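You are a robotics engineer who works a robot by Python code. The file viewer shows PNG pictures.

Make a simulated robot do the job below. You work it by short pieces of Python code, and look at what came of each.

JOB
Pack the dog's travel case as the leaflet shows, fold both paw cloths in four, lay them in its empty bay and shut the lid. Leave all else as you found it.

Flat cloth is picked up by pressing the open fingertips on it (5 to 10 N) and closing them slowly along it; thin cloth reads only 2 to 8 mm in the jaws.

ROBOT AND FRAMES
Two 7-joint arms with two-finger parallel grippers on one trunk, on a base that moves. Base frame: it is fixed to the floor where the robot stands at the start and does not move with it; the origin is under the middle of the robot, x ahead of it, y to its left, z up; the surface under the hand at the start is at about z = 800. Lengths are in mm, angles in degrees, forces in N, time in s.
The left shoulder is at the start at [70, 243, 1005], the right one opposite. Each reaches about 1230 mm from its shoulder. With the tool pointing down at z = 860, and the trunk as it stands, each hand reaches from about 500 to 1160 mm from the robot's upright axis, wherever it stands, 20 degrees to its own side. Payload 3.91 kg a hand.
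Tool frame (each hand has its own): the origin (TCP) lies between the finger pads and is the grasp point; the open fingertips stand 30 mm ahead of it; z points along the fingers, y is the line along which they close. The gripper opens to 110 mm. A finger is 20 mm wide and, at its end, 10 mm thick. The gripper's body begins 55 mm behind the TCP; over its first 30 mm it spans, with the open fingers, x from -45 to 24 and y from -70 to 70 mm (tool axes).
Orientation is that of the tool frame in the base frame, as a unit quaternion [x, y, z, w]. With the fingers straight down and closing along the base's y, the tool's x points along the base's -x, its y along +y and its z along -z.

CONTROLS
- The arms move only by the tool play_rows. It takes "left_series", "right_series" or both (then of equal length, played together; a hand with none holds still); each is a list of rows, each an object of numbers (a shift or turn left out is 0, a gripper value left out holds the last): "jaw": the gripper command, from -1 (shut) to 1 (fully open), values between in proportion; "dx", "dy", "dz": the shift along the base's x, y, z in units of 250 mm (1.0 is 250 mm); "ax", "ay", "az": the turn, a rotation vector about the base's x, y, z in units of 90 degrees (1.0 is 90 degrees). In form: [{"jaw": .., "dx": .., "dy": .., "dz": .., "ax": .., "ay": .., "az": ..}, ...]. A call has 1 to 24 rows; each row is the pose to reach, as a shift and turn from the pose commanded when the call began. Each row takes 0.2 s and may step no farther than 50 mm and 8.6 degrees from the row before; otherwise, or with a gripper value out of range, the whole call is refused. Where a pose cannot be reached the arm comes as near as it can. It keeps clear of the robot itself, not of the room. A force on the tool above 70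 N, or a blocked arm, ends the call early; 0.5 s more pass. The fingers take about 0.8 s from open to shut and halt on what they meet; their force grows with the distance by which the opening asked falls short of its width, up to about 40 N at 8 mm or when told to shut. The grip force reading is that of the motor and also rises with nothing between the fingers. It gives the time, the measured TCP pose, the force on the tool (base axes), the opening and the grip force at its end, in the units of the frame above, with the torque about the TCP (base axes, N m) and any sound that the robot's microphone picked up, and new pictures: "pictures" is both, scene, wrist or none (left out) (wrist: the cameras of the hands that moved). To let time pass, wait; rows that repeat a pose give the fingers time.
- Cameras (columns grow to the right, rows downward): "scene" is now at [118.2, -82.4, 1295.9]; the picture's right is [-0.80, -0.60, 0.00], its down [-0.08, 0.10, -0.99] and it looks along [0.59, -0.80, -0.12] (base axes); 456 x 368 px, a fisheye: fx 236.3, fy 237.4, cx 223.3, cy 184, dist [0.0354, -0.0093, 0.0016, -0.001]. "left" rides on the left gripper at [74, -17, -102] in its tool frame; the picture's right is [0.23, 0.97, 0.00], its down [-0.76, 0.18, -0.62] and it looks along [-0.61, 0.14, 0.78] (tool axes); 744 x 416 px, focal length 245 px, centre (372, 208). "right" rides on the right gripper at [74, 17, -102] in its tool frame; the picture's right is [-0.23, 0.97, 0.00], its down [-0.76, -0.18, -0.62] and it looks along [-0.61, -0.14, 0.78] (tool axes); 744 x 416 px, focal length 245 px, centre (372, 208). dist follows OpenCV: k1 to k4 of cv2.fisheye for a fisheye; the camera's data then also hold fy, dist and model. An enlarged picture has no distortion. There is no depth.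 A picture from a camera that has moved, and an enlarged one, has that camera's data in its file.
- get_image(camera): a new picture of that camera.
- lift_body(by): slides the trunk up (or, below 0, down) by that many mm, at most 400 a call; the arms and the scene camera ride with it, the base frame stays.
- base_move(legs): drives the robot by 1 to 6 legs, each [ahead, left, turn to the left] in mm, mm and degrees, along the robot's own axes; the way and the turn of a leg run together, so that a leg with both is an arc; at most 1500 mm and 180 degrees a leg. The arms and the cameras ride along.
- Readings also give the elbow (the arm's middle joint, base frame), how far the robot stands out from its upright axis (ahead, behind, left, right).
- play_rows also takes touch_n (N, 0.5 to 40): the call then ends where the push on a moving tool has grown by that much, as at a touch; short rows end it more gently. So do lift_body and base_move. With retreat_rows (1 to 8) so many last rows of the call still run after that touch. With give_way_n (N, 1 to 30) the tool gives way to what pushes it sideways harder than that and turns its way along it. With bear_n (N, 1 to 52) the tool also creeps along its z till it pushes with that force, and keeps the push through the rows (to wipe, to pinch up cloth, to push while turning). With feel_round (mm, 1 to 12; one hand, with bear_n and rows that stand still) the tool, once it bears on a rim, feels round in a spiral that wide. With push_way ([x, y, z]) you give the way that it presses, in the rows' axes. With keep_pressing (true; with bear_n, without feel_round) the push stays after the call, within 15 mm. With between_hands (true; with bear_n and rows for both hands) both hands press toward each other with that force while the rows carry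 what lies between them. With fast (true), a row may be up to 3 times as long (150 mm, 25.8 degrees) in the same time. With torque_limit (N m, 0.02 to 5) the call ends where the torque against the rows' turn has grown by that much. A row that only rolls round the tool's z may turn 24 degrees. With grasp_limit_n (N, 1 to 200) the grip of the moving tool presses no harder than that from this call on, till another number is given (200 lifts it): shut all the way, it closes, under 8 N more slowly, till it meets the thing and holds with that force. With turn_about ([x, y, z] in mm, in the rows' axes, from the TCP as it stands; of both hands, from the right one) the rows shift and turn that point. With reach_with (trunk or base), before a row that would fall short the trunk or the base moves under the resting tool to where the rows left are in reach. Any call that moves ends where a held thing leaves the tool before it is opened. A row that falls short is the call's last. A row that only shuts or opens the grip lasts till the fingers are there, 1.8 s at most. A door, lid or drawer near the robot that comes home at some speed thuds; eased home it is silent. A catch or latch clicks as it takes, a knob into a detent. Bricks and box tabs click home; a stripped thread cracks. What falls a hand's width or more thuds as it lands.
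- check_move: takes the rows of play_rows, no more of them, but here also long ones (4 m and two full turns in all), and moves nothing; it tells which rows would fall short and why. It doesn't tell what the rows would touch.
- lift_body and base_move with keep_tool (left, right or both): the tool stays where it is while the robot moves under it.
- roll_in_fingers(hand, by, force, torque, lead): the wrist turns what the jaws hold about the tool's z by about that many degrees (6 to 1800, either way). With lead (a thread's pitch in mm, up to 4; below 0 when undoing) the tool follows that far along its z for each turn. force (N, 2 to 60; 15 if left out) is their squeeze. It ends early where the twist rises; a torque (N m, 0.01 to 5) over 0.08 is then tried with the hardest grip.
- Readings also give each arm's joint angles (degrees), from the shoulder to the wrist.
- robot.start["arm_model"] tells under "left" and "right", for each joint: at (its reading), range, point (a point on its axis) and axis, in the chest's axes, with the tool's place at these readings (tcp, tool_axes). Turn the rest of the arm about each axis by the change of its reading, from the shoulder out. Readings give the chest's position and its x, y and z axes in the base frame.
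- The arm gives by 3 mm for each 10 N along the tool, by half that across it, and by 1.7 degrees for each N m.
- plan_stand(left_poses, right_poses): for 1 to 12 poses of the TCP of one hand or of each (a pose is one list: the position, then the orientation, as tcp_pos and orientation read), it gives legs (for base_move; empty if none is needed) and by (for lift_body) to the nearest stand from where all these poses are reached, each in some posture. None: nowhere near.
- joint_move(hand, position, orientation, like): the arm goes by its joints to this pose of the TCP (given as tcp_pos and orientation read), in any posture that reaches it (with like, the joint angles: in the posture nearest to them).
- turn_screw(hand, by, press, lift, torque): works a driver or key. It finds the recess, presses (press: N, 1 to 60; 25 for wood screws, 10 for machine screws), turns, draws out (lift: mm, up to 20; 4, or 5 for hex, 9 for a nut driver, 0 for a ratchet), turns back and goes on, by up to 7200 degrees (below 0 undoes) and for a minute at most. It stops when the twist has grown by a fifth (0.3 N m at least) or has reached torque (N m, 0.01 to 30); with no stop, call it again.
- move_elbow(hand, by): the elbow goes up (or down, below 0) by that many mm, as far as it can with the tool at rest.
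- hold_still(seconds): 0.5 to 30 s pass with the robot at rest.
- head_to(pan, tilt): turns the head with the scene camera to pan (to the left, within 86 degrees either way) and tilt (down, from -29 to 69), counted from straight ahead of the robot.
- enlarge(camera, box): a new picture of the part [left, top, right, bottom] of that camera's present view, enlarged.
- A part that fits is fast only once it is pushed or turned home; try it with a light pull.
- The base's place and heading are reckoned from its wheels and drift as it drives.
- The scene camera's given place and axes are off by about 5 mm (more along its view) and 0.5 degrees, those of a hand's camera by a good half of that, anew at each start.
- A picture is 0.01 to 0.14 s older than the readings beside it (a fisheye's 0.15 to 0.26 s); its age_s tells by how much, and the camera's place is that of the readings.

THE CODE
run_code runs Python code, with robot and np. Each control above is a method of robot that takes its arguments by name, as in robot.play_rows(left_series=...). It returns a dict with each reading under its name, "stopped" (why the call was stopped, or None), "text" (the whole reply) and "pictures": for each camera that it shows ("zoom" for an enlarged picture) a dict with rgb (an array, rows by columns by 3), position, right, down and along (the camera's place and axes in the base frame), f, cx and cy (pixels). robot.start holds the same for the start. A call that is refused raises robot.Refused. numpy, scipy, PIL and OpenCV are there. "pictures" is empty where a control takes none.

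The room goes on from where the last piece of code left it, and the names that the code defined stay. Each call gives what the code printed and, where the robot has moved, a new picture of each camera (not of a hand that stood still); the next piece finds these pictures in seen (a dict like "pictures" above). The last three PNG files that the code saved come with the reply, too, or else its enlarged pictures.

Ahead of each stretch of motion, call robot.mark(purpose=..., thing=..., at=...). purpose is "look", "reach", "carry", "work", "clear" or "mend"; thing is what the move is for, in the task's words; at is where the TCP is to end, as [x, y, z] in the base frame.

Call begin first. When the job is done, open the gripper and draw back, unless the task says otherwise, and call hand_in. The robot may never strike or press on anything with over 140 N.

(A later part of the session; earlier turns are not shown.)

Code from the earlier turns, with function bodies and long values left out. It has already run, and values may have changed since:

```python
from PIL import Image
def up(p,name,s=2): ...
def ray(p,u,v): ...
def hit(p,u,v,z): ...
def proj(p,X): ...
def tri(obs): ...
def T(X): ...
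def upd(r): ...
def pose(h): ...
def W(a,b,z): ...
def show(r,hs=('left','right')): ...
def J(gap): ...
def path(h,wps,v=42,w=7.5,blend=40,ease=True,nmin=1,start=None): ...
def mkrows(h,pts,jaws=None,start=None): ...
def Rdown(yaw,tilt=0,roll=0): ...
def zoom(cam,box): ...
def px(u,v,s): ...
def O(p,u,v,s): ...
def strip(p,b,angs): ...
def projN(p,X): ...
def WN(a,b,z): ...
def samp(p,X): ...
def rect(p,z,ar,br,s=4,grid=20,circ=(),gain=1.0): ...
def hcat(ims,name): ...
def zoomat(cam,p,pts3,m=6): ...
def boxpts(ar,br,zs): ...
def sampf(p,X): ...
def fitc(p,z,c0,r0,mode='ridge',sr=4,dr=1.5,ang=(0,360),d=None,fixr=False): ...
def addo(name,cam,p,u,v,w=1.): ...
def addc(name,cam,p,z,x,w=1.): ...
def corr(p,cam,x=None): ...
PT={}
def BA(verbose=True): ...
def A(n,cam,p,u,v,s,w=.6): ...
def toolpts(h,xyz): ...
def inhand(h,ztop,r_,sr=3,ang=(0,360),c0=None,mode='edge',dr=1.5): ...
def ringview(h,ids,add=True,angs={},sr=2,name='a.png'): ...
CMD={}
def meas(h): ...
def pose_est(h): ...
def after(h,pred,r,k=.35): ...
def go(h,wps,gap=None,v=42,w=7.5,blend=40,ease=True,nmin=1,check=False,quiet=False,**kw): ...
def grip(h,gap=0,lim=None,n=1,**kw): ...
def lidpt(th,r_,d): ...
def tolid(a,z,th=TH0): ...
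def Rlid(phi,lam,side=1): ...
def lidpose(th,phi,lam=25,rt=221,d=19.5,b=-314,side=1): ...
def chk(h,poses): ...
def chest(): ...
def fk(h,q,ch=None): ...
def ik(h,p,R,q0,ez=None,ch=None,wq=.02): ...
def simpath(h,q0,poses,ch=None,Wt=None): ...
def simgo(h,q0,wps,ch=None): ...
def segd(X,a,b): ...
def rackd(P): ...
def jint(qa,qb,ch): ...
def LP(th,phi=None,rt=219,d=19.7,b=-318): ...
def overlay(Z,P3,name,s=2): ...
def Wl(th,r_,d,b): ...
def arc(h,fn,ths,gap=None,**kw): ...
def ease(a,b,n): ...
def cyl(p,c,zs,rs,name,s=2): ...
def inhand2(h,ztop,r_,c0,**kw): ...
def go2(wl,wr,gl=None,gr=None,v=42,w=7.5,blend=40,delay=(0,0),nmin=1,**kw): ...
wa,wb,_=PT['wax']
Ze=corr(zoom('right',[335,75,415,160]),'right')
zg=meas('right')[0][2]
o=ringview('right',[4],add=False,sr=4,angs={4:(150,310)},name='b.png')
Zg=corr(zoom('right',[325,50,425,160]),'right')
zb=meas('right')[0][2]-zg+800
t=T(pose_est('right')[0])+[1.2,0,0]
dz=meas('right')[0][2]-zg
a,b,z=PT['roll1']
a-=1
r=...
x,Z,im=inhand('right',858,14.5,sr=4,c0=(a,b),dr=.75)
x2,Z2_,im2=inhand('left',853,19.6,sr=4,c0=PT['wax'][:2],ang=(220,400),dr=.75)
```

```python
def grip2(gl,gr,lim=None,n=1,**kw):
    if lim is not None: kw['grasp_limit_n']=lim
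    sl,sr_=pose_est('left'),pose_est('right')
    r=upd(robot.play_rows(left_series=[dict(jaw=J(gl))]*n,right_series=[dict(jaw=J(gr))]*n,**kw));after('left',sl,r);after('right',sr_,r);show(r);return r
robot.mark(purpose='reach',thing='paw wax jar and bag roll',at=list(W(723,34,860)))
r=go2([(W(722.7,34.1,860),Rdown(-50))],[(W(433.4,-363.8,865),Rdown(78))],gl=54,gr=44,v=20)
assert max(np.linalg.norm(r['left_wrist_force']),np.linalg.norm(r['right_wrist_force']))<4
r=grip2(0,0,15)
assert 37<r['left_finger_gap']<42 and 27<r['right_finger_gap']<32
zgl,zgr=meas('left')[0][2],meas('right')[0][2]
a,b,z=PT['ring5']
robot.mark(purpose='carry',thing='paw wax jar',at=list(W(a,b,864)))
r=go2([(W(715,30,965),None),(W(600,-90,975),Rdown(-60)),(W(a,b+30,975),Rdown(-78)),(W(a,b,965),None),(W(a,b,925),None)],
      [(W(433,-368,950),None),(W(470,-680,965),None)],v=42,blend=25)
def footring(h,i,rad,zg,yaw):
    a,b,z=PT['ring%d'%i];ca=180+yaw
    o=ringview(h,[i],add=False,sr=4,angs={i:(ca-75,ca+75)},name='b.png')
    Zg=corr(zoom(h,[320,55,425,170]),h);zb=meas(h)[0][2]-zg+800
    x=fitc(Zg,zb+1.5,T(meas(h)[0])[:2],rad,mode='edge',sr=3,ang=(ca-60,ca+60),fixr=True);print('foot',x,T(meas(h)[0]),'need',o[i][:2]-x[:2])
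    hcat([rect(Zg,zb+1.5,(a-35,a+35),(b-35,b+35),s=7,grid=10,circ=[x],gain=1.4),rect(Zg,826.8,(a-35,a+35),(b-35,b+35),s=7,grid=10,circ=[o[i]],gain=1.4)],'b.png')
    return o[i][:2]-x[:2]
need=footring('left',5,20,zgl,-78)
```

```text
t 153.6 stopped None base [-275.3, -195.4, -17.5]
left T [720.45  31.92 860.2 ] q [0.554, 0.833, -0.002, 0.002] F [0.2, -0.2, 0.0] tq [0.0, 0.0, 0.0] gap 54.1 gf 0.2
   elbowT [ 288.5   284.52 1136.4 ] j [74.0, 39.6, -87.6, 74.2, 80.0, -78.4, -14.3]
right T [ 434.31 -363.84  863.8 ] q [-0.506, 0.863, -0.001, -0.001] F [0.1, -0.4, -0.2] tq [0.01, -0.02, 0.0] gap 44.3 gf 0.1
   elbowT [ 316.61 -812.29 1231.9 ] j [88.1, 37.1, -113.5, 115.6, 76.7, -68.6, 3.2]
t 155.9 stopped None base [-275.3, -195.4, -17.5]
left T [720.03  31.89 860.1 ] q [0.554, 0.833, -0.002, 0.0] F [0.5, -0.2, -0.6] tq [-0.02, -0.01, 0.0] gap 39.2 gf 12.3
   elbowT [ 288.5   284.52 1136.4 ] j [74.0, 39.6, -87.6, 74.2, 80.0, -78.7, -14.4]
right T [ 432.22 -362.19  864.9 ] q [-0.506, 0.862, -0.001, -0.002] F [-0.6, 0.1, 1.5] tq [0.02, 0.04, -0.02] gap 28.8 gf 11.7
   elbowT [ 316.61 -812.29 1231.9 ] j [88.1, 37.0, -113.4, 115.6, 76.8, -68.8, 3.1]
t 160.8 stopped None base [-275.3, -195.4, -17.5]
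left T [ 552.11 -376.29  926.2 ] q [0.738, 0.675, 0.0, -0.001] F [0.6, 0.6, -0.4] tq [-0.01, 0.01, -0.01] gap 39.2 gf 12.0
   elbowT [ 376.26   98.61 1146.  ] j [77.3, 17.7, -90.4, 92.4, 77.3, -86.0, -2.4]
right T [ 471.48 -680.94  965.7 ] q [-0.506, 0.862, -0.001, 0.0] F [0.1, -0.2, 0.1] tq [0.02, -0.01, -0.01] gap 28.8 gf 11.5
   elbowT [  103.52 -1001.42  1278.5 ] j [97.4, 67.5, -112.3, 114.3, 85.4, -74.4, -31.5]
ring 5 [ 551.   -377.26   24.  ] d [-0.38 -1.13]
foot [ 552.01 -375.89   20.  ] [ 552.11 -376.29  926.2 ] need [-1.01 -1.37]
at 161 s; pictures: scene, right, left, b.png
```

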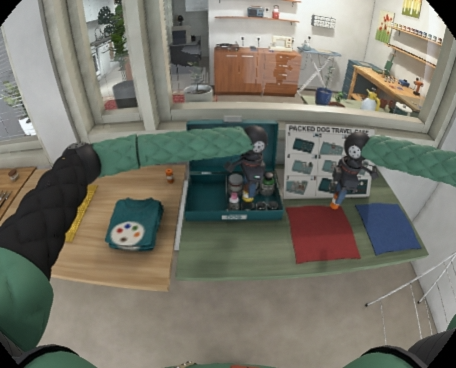

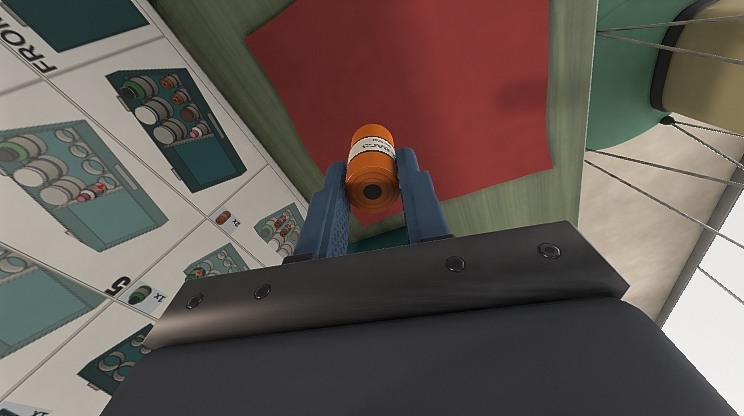

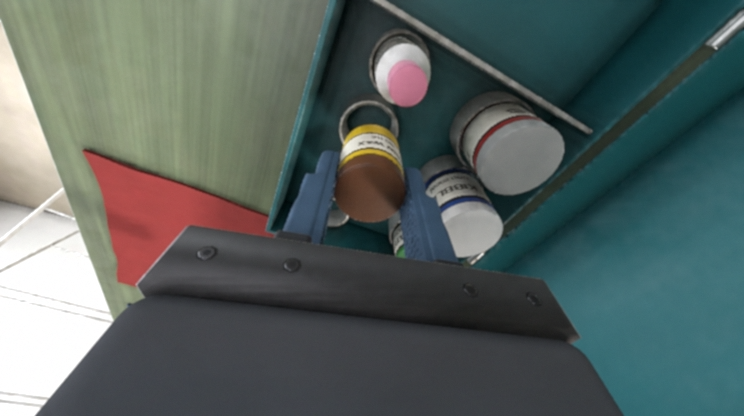

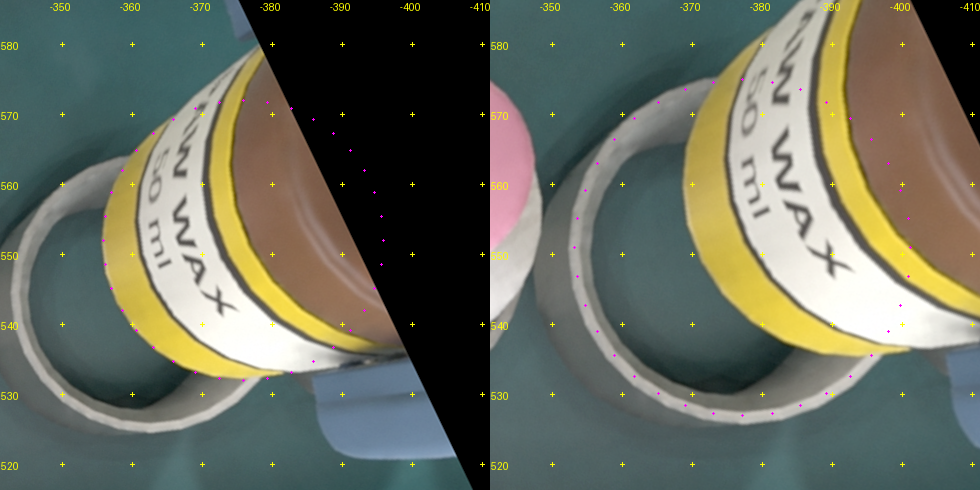

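```python
def seat(h,need,zg,f=3):
    t=T(pose_est(h)[0])+[need[0],need[1],0]
    r=go(h,[(W(t[0],t[1],t[2]-15),None),(W(t[0],t[1],zg+.5),None)],v=11,blend=0,touch_n=f)
    dz=meas(h)[0][2]-zg;print('dz',dz);assert dz<8
    return T(pose_est(h)[0])
t=seat('left',need*.9,zgl)
robot.mark(purpose='clear',thing='paw wax jar',at=list(W(t[0],t[1],945)))
r=grip('left',50)
ra,rb,_=PT['roll2'];a,b,z=PT['ring7'];a-=1;b-=.5
robot.mark(purpose='carry',thing='bag roll',at=list(W(a,b,869)))
r=go2([(W(t[0],t[1],950),None),(W(570,-200,965),None),(W(640,-40,965),Rdown(-55)),(W(ra,rb,925),Rdown(-45))],
      [(W(a-10,b-30,965),Rdown(80)),(W(a,b,955),None),(W(a,b,925),None)],gl=lambda s:50 if s<1 else 46,v=40,blend=25,delay=(0,6))
need=footring('right',7,15,zgr,80)
x2,Z2_,im2=inhand('left',858,14.5,sr=4,c0=PT['roll2'][:2],dr=.75);im2.save('a.png')
```

```text
t 164.2 stopped stopped in row 8 (left hand): the force on the tool changed by as much as was asked; the commanded pose now lies on the row's line, as far along as the tool got base [-275.3, -195.4, -17.5]
left T [ 550.47 -376.08  863.5 ] q [0.738, 0.675, -0.001, -0.001] F [1.1, 0.4, -0.4] tq [-0.01, 0.02, 0.01] gap 39.1 gf 11.8
   elbowT [ 373.36   95.18 1113.3 ] j [74.1, 17.1, -92.6, 90.1, 74.3, -82.6, -3.2]
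dz 3.3999999999999773
t 165.4 stopped None base [-275.3, -195.4, -17.5]
left T [ 550.22 -375.95  863.9 ] q [0.739, 0.674, 0.0, -0.003] F [0.3, 0.0, 0.5] tq [-0.02, -0.03, -0.01] gap 50.0 gf 0.1
   elbowT [ 373.36   95.18 1113.3 ] j [74.2, 17.1, -92.6, 90.1, 74.4, -82.7, -3.2]
t 169.6 stopped None base [-275.3, -195.4, -17.5]
left T [722.26 -52.65 926.2 ] q [0.522, 0.853, 0.0, 0.002] F [0.2, 0.0, 0.8] tq [0.01, -0.01, -0.01] gap 46.2 gf 0.0
   elbowT [ 314.   254.5 1162.3] j [77.8, 35.6, -86.6, 77.8, 80.4, -83.5, -2.8]
right T [ 551.21 -474.2   925.2 ] q [-0.516, 0.856, 0.001, 0.002] F [0.4, 0.2, -0.5] tq [-0.01, 0.02, -0.01] gap 28.8 gf 11.9
   elbowT [ 274.9  -868.22 1264.1 ] j [92.7, 44.4, -110.6, 105.1, 86.4, -70.9, -18.8]
ring 7 [ 548.99 -474.96   19.  ] d [-2.93  0.03]
foot [ 549.62 -475.8    15.  ] [ 551.21 -474.2   925.2 ] need [-0.62  0.84]
fit [717.04 -45.7   14.64] at given z: tool [ 8.84  1.01 68.17]  by radius: T [716.47 -45.35 859.61] tool [ 9.49  0.86 66.56]
at 170 s; pictures: scene, right, left, b.png, a.png
```

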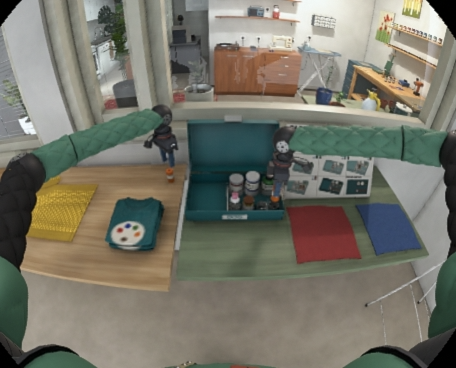

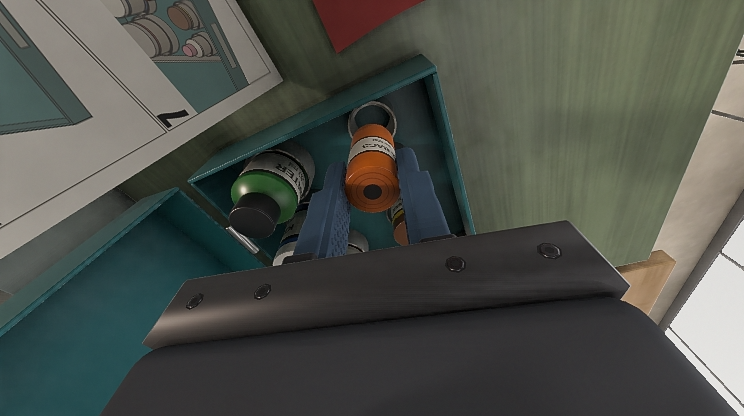

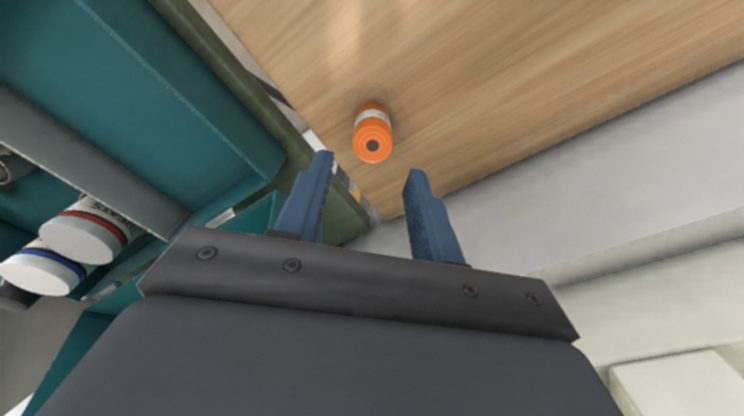

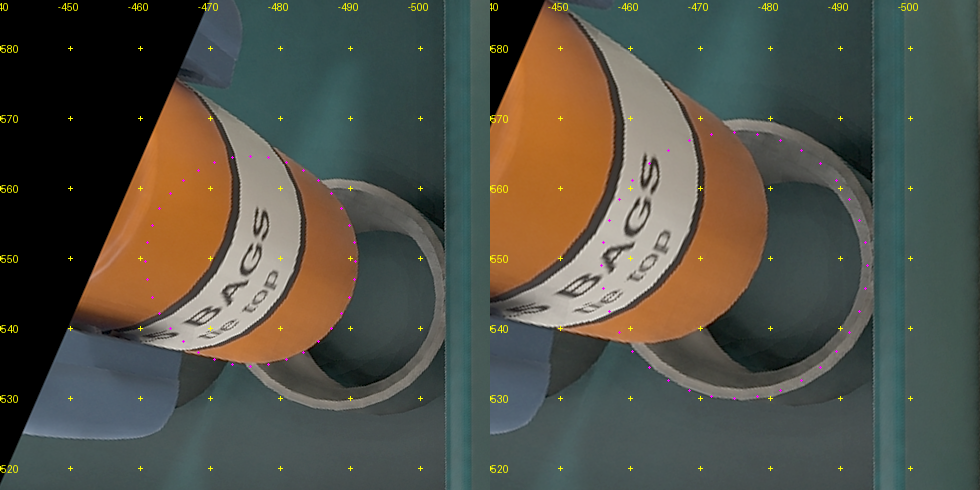

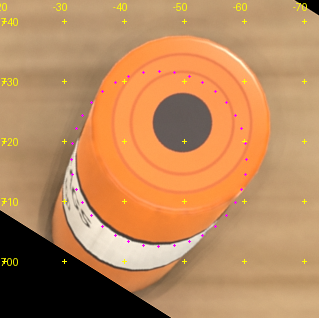

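```python
t=seat('right',[.4,.8],zgr)
robot.mark(purpose='reach',thing='second bag roll',at=list(W(723,-50,865)))
r=go2([(W(722.6,-50,865),Rdown(-45))],[(W(t[0],t[1],t[2]),None)],gl=44,gr=40,v=20)
assert np.linalg.norm(r['left_wrist_force'])<4
r=grip('left',0,15)
assert 27<r['left_finger_gap']<32
zgl=meas('left')[0][2]
a,b,z=PT['ring6'];a-=.7;b-=.8
robot.mark(purpose='carry',thing='second bag roll',at=list(W(a,b,869)))
r=go2([(W(715,-48,970),None),(W(590,-110,980),Rdown(-60)),(W(a,b+35,980),Rdown(-80)),(W(a,b,965),None),(W(a,b,925),None)],
      [(W(t[0],t[1],950),None),(W(t[0]-20,t[1]-80,985),None),(W(500,-770,1000),Rdown(85))],v=42,blend=25)
need=footring('left',6,15,zgl,-80)
```

```text
t 171.9 stopped stopped in row 5 (right hand): the force on the tool changed by as much as was asked; the commanded pose now lies on the row's line, as far along as the tool got base [-275.3, -195.4, -17.5]
right T [ 550.4  -474.97  889.7 ] q [-0.516, 0.856, 0.001, 0.002] F [-0.2, 0.1, -0.1] tq [0.0, -0.02, 0.0] gap 28.8 gf 12.0
   elbowT [ 278.45 -866.16 1243.7 ] j [89.8, 43.9, -110.9, 103.6, 84.2, -69.2, -18.9]
dz 24.800000000000068
Traceback (most recent call last):
  File "code56", line 1, in <module>
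    t=seat('right',[.4,.8],zgr)
  File "code55", line 4, in seat
    dz=meas(h)[0][2]-zg;print('dz',dz);assert dz<8
                                              ^^^^
AssertionError
at 172 s; pictures: scene, right
```

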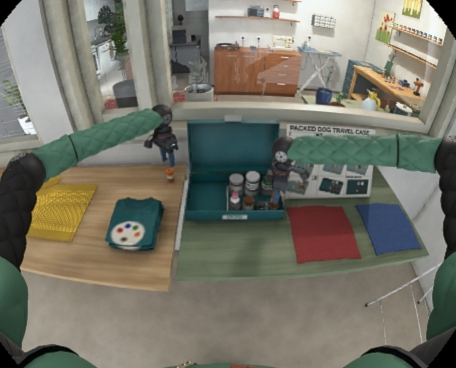

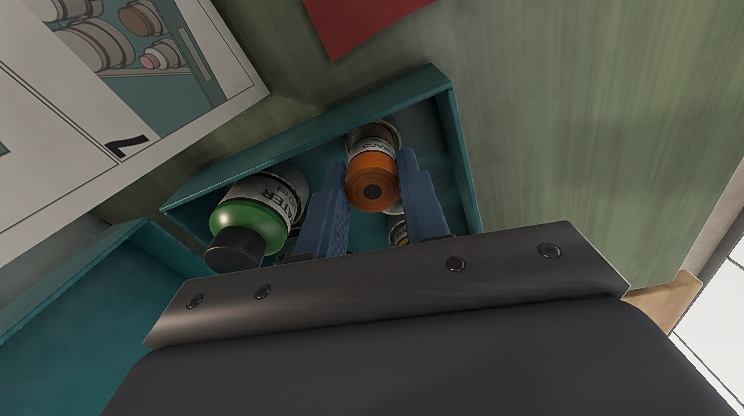

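```python
Zg=corr(zoom('right',[335,105,410,165]),'right');up(Zg,'a.png',2)
need=footring('right',7,15,zgr,80)
S7=corr(robot.get_image(camera='scene')['pictures']['scene'],'scene')
Z7=corr(zoomat('scene',S7,boxpts((520,580),(-500,-440),[810,890])),'scene');up(Z7,'c.png',2)
```

```text
ring 7 [ 549.88 -475.97   19.  ] d [-2.05 -0.99]
foot [ 547.56 -478.3    15.  ] [ 550.4  -474.97  889.7 ] need [2.32 2.32]
at 172 s; pictures: a.png, b.png, c.png
```

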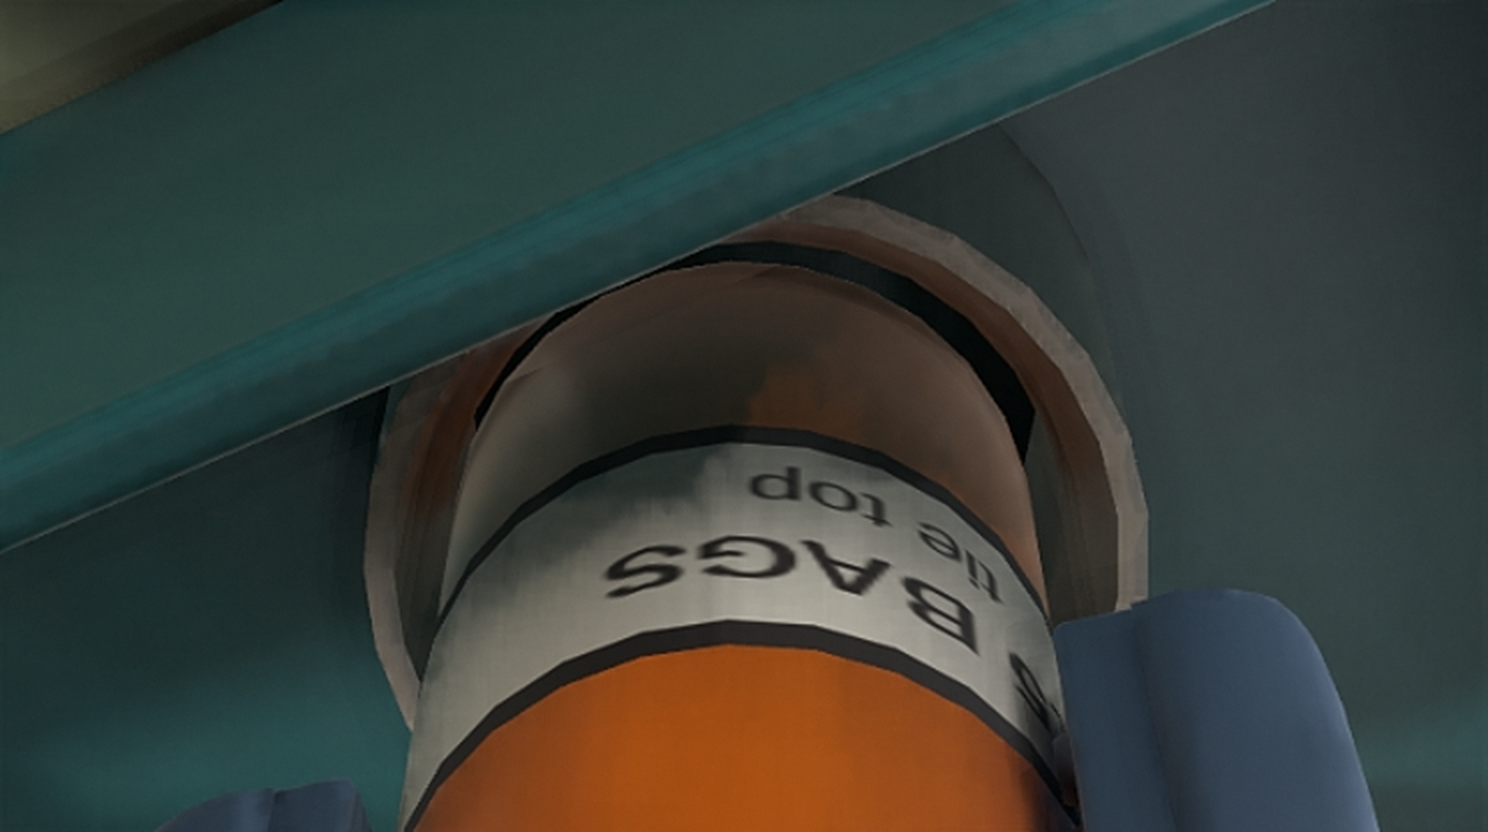

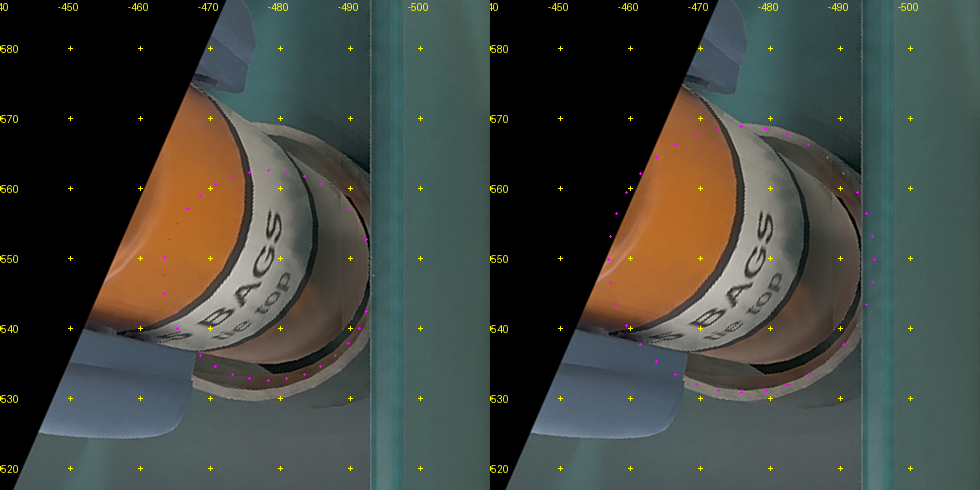

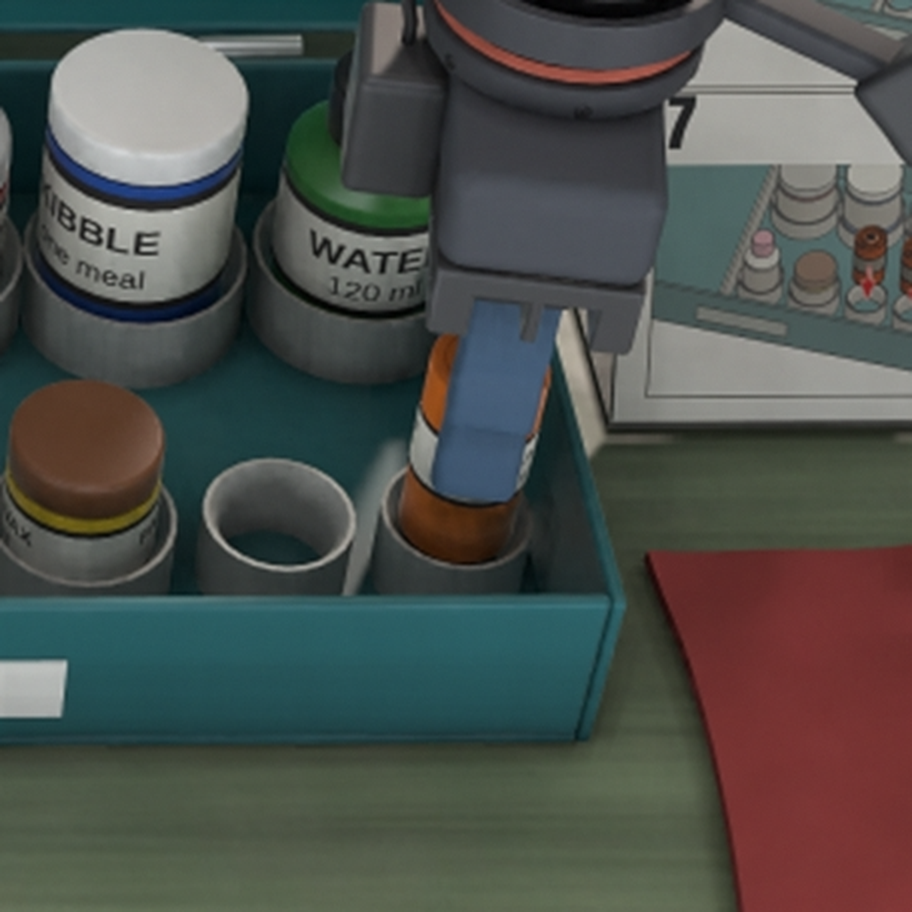

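```python
t=T(pose_est('right')[0])
r=go('right',[(W(t[0],t[1],zgr+.5),None)],v=6,touch_n=5)
print('dz',meas('right')[0][2]-zgr)
```

```text
t 173.8 stopped stopped in row 6 (right hand): the force on the tool changed by as much as was asked; the commanded pose now lies on the row's line, as far along as the tool got base [-275.3, -195.4, -17.5]
right T [ 551.75 -475.6   869.3 ] q [-0.516, 0.856, 0.001, 0.001] F [-0.4, 0.5, -0.8] tq [0.06, 0.02, 0.02] gap 28.8 gf 12.2
   elbowT [ 280.11 -861.12 1234.8 ] j [88.2, 43.4, -110.9, 102.7, 83.2, -68.3, -19.0]
dz 4.399999999999977
at 174 s; pictures: scene, right
```

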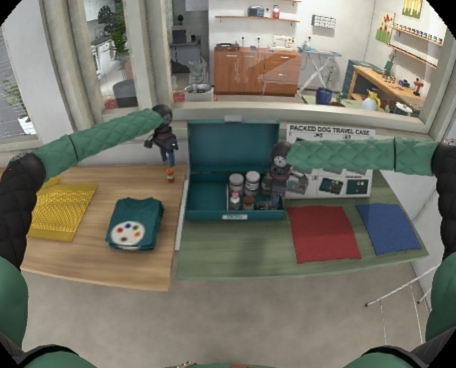

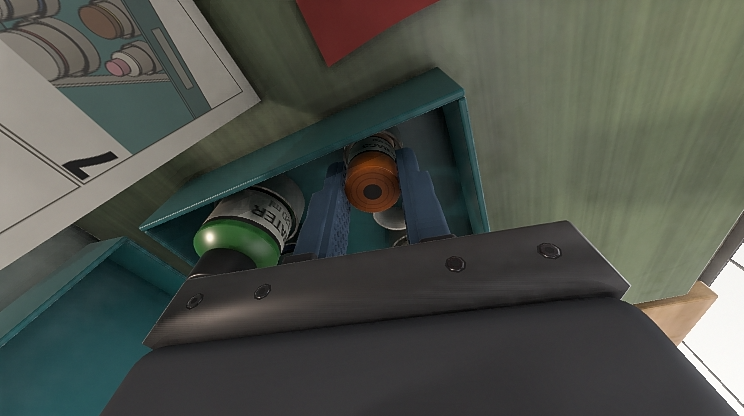

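```python
t=T(pose_est('right')[0])
robot.mark(purpose='reach',thing='second bag roll',at=list(W(723,-50,865)))
r=go2([(W(722.6,-50,865),Rdown(-45))],[(W(t[0],t[1],t[2]),None)],gl=44,gr=40,v=20)
assert np.linalg.norm(r['left_wrist_force'])<4
r=grip('left',0,15)
assert 27<r['left_finger_gap']<32
zgl=meas('left')[0][2]
a,b,z=PT['ring6'];a-=.7;b-=.8
robot.mark(purpose='carry',thing='second bag roll',at=list(W(a,b,869)))
r=go2([(W(715,-48,970),None),(W(590,-110,980),Rdown(-60)),(W(a,b+35,980),Rdown(-80)),(W(a,b,965),None),(W(a,b,925),None)],
      [(W(t[0],t[1],950),None),(W(t[0]-20,t[1]-80,985),None),(W(500,-770,1000),Rdown(85))],v=42,blend=25)
need=footring('left',6,15,zgl,-80)
```

```text
t 175.7 stopped None base [-275.3, -195.4, -17.5]
left T [722.17 -52.36 865.2 ] q [0.522, 0.853, 0.0, 0.0] F [0.5, -0.5, -0.3] tq [-0.02, 0.0, 0.02] gap 43.6 gf 0.1
   elbowT [ 315.64  244.64 1134.7 ] j [74.1, 34.3, -86.8, 74.9, 78.3, -80.5, -4.1]
right T [ 552.11 -475.07  869.4 ] q [-0.516, 0.856, 0.001, 0.001] F [-0.1, 0.4, 0.1] tq [-0.01, -0.03, 0.01] gap 40.1 gf 0.1
   elbowT [ 281.01 -861.99 1231.  ] j [88.2, 43.4, -110.8, 102.6, 83.2, -68.4, -19.0]
t 177.6 stopped None base [-275.3, -195.4, -17.5]
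left T [722.08 -52.08 865.4 ] q [0.522, 0.853, 0.0, 0.001] F [-0.5, 0.3, 0.4] tq [-0.02, 0.02, -0.02] gap 28.9 gf 11.9
   elbowT [ 316.09  246.56 1136.3 ] j [74.6, 34.4, -87.7, 75.0, 78.9, -79.9, -3.9]
t 182.3 stopped None base [-275.3, -195.4, -17.5]
left T [ 550.14 -431.23  928.1 ] q [0.752, 0.66, -0.001, 0.001] F [0.0, 0.5, -0.7] tq [0.0, 0.0, 0.01] gap 28.9 gf 12.1
   elbowT [ 388.39   50.84 1145.7 ] j [77.7, 12.4, -90.6, 88.5, 77.5, -86.1, -3.3]
right T [ 499.02 -768.61 1000.7 ] q [-0.554, 0.833, 0.002, 0.0] F [0.0, -0.4, -0.6] tq [0.02, -0.01, 0.0] gap 40.1 gf 0.0
   elbowT [   67.8  -1018.14  1278.3 ] j [98.6, 71.6, -109.2, 107.3, 89.1, -78.4, -49.6]
ring 6 [ 551.19 -429.03   19.  ] d [-0.44 -1.04]
foot [ 553.91 -435.68   15.  ] [ 550.14 -431.23  928.1 ] need [-2.72  6.65]
at 182 s; pictures: scene, right, left, b.png
```

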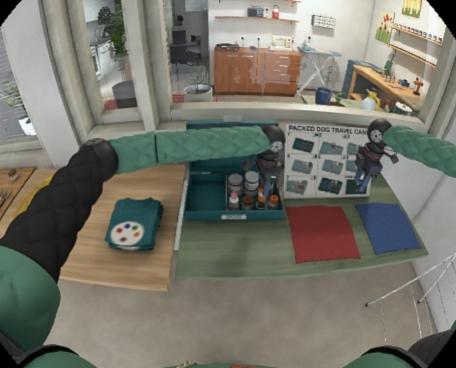

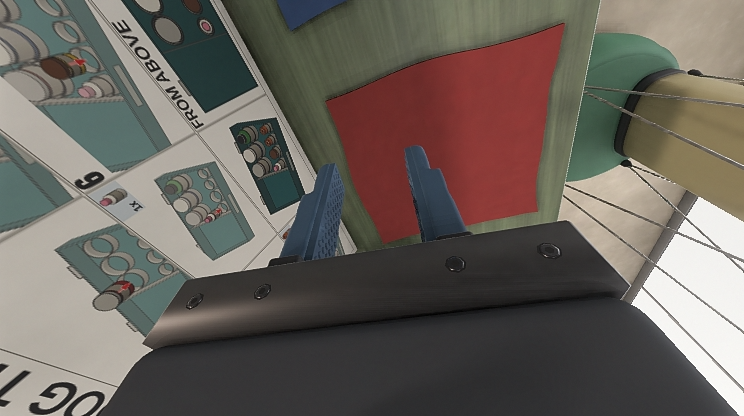

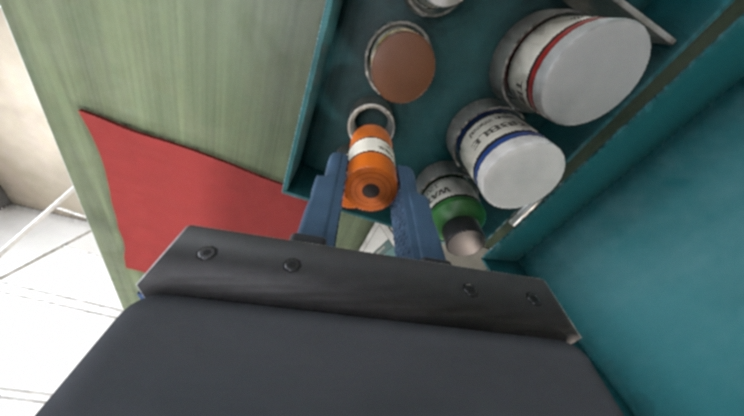

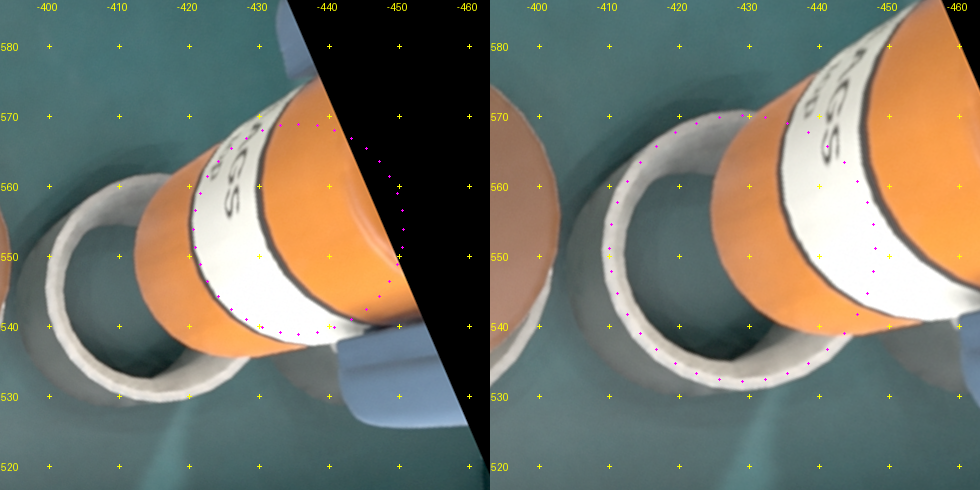

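```python
t=seat('left',[.5,-1.5],zgl,f=4.5)
robot.mark(purpose='clear',thing='second bag roll',at=list(W(t[0],t[1],950)))
r=grip('left',40)
S8=corr(robot.get_image(camera='scene')['pictures']['scene'],'scene')
Zc=corr(zoomat('scene',S8,boxpts((270,590),(-1125,-500),[800])),'scene')
Rc=corr(robot.get_image(camera='right')['pictures']['right'],'right')
hcat([rect(Zc,802,(240,640),(-1130,-490),s=2)],'a.png')
hcat([rect(Rc,802,(240,640),(-900,-490),s=2.5)],'b.png')
zz=zoom('right',[310,10,590,130]);up(zz,'c.png',2)
```

```text
t 185.5 stopped stopped in row 8 (left hand): the force on the tool changed by as much as was asked; the commanded pose now lies on the row's line, as far along as the tool got base [-275.3, -195.4, -17.5]
left T [ 550.31 -430.13  871.4 ] q [0.752, 0.66, -0.001, 0.0] F [0.5, -0.5, 0.3] tq [-0.02, 0.01, 0.01] gap 28.9 gf 12.1
   elbowT [ 382.8    45.62 1109.4 ] j [74.3, 11.8, -92.1, 86.2, 74.4, -83.5, -4.3]
dz 6.0
t 186.0 stopped None base [-275.3, -195.4, -17.5]
left T [ 550.06 -430.    871.7 ] q [0.751, 0.66, 0.0, -0.001] F [0.5, -1.2, -0.9] tq [-0.02, -0.02, -0.02] gap 39.8 gf 0.2
   elbowT [ 382.8    45.62 1109.4 ] j [74.3, 11.8, -92.1, 86.2, 74.5, -83.5, -4.4]
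at 186 s; pictures: scene, left, a.png, b.png, c.png
```

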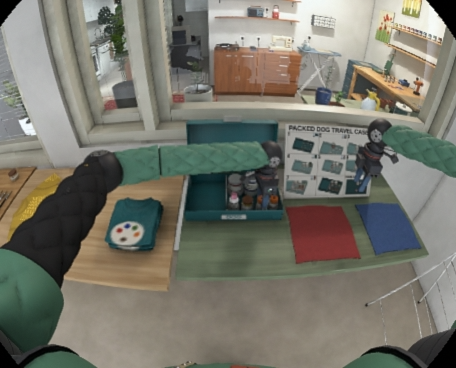

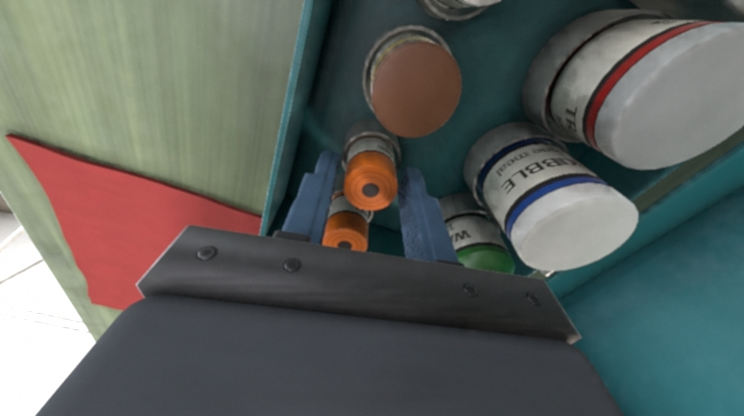

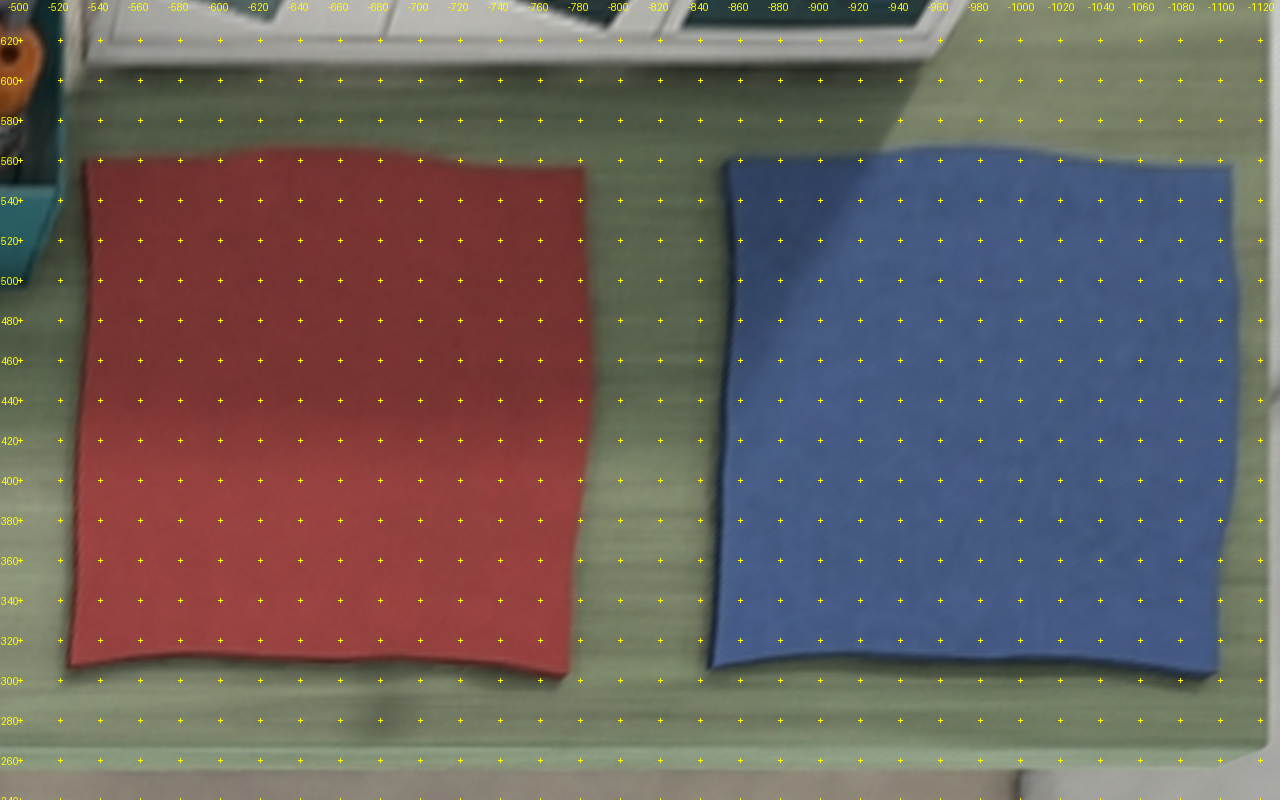

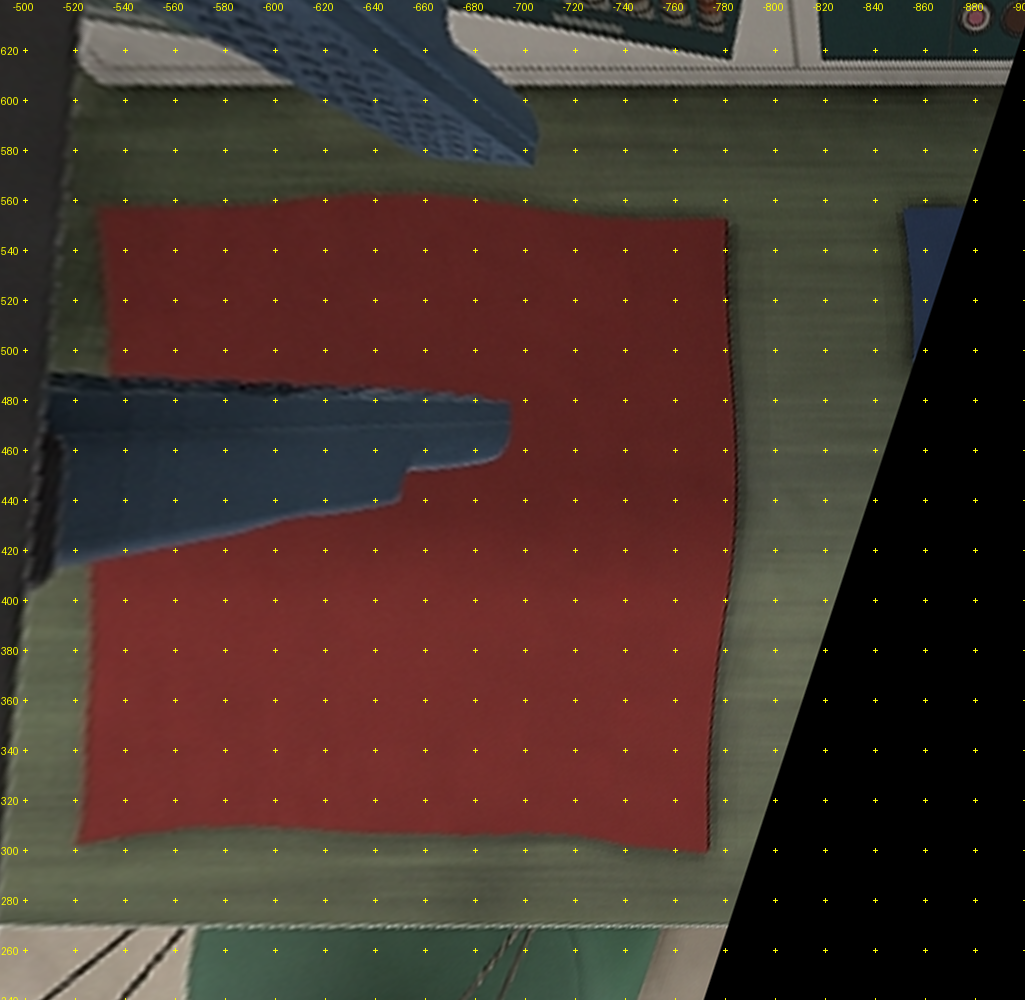

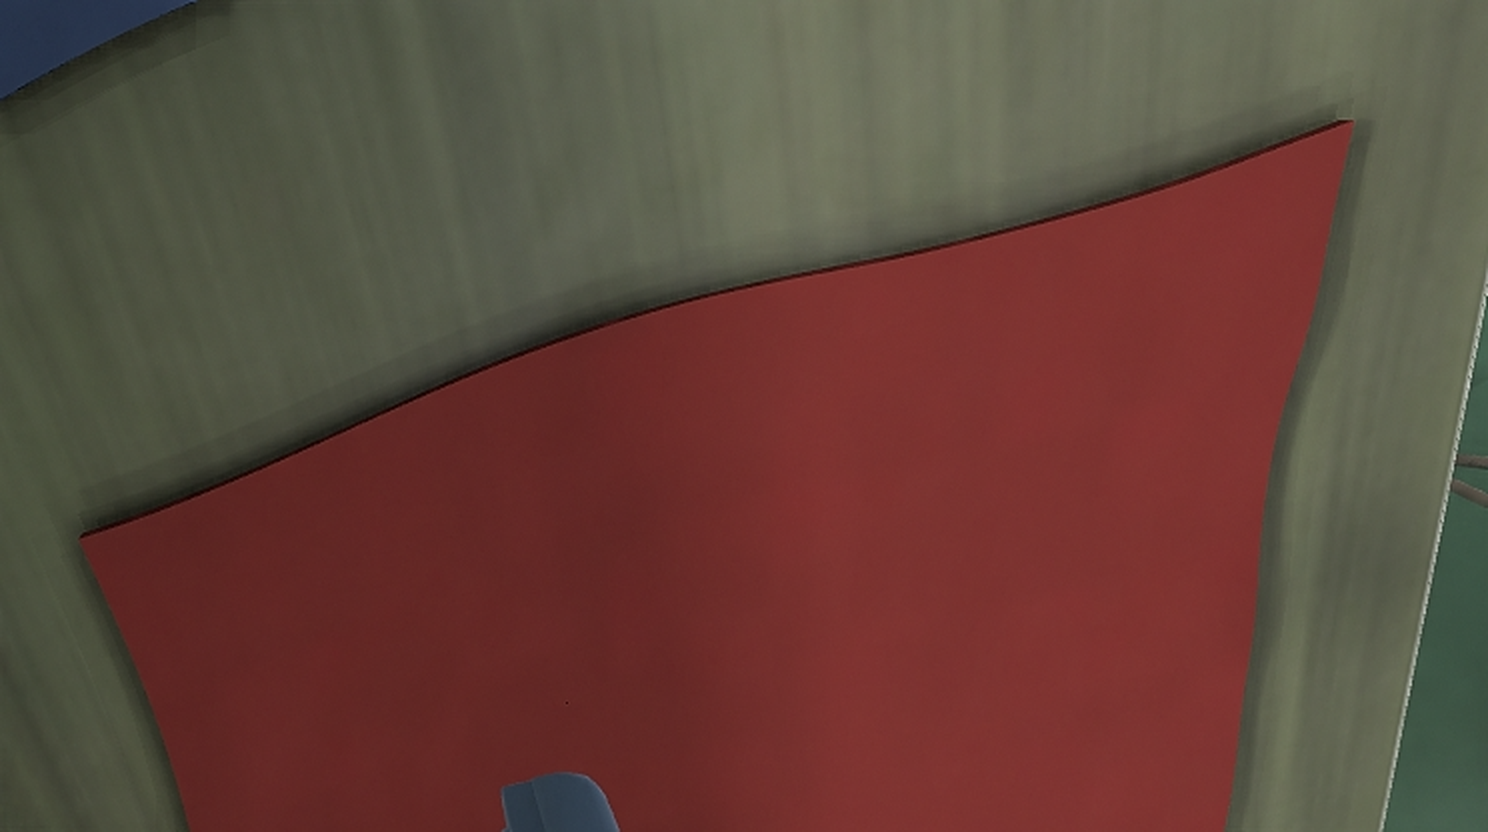

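```python
t=T(pose_est('left')[0])
robot.mark(purpose='reach',thing='red paw cloth (far corners)',at=list(W(533,-556,835)))
r=go2([(W(t[0],t[1],945),None),(W(535,-550,945),Rdown(-90)),(W(533,-556,900),None),(W(533,-556,846),None)],
      [(W(526,-756,920),Rdown(90)),(W(528,-755,846),None)],gl=lambda s:40 if s<1 else 36,gr=36,v=32,blend=22)
def cam(h): return corr(robot.get_image(camera=h)['pictures'][h],h)
def both(name='a.png',box=[250,60,500,260]):
    zl=zoom('left',box);zr=zoom('right',box);hcat([Image.fromarray(zl['rgb']),Image.fromarray(zr['rgb'])],name);return corr(zl,'left'),corr(zr,'right')
zl,zr=both()
hcat([rect(zl,805,(480,590),(-600,-500),s=5,grid=10,gain=1.3),rect(zr,805,(480,590),(-810,-710),s=5,grid=10,gain=1.3)],'b.png')
```

```text
t 188.7 stopped None base [-275.3, -195.4, -17.5]
left T [ 534.15 -555.8   845.  ] q [0.806, 0.592, -0.001, 0.002] F [0.0, -1.0, -0.4] tq [0.01, 0.03, 0.02] gap 35.9 gf 0.1
   elbowT [ 381.14  -75.48 1099.4 ] j [72.7, -1.1, -93.5, 74.5, 73.5, -81.9, -12.6]
right T [ 527.33 -754.97  846.7 ] q [-0.591, 0.807, 0.002, 0.002] F [-0.1, 0.1, 0.7] tq [0.03, 0.0, -0.02] gap 35.8 gf 0.0
   elbowT [ 126.83 -987.88 1237.7 ] j [87.3, 64.3, -112.3, 99.0, 84.2, -65.4, -53.8]
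at 189 s; pictures: scene, right, left, a.png, b.png
```

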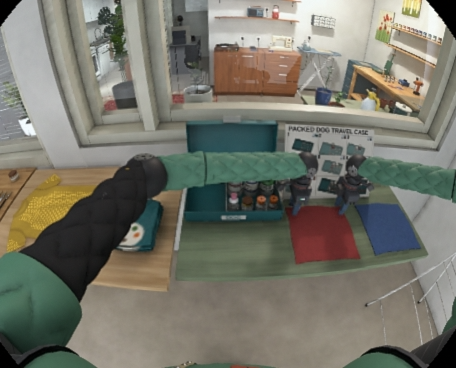

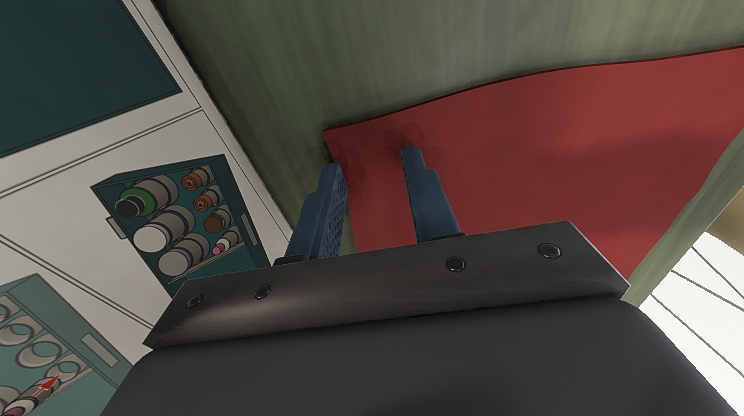

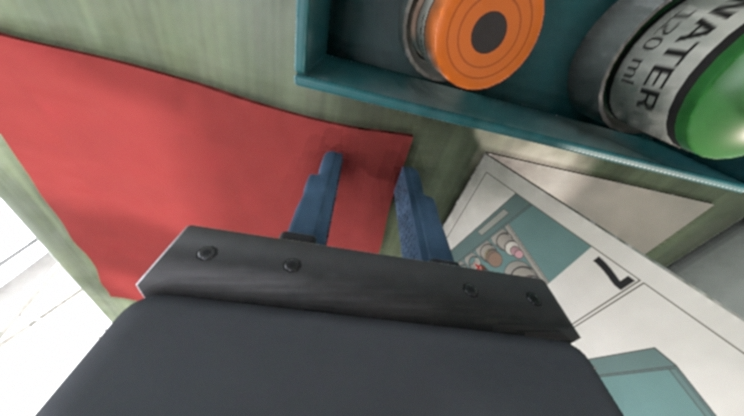

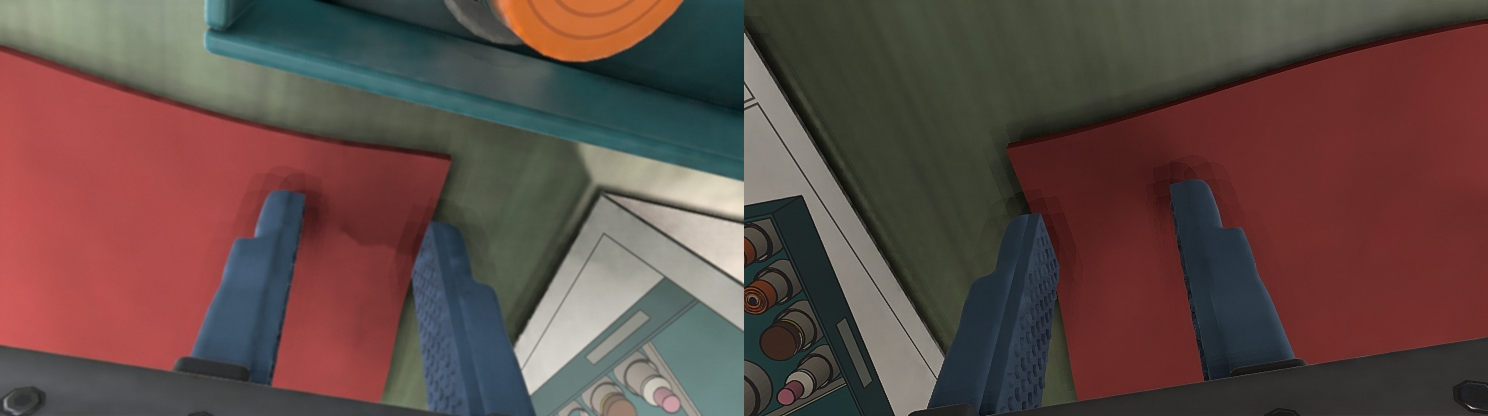

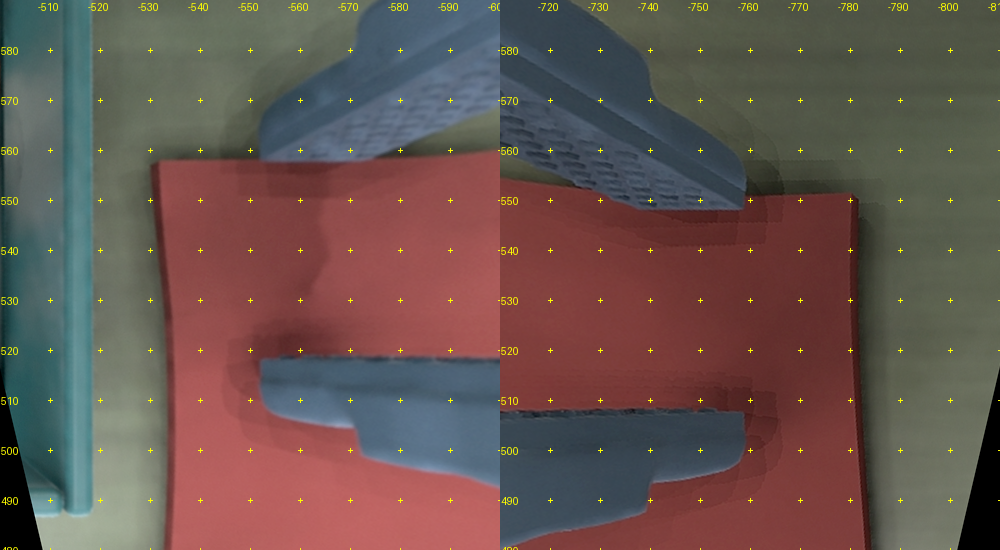

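```python
def pinch(hs,g0,f=7,npress=6,step=4.5):
    gs=[g0]*npress+list(np.arange(g0-step,0,-step))+[0,0]
    rows=[dict(jaw=J(g)) for g in gs]
    r=upd(robot.play_rows(**{h+'_series':rows for h in hs},bear_n=f,grasp_limit_n=200))
    for h in hs: CMD[h]=(meas(h)[0],pose_est(h)[1])
    show(r,hs);return r
robot.mark(purpose='work',thing='red paw cloth (pinch far corners)',at=list(W(533,-556,833)))
r=pinch(('left','right'),36)
zl,zr=both()
```

```text
t 192.2 stopped None base [-275.3, -195.4, -17.5]
left T [ 533.57 -556.93  833.6 ] q [0.807, 0.59, -0.001, 0.0] F [-1.1, 0.5, 3.9] tq [0.08, 0.12, 0.02] gap 8.5 gf 21.1
   elbowT [ 376.89  -79.97 1091.7 ] j [71.9, -1.4, -93.7, 73.5, 73.1, -81.5, -13.3]
right T [ 528.49 -753.66  833.3 ] q [-0.592, 0.806, -0.002, 0.001] F [2.0, 0.9, 6.0] tq [0.04, -0.05, 0.0] gap 0.1 gf 31.3
   elbowT [ 132.67 -985.1  1229.1 ] j [85.9, 63.7, -112.2, 98.2, 83.5, -64.3, -53.9]
at 192 s; pictures: scene, right, left, a.png
```

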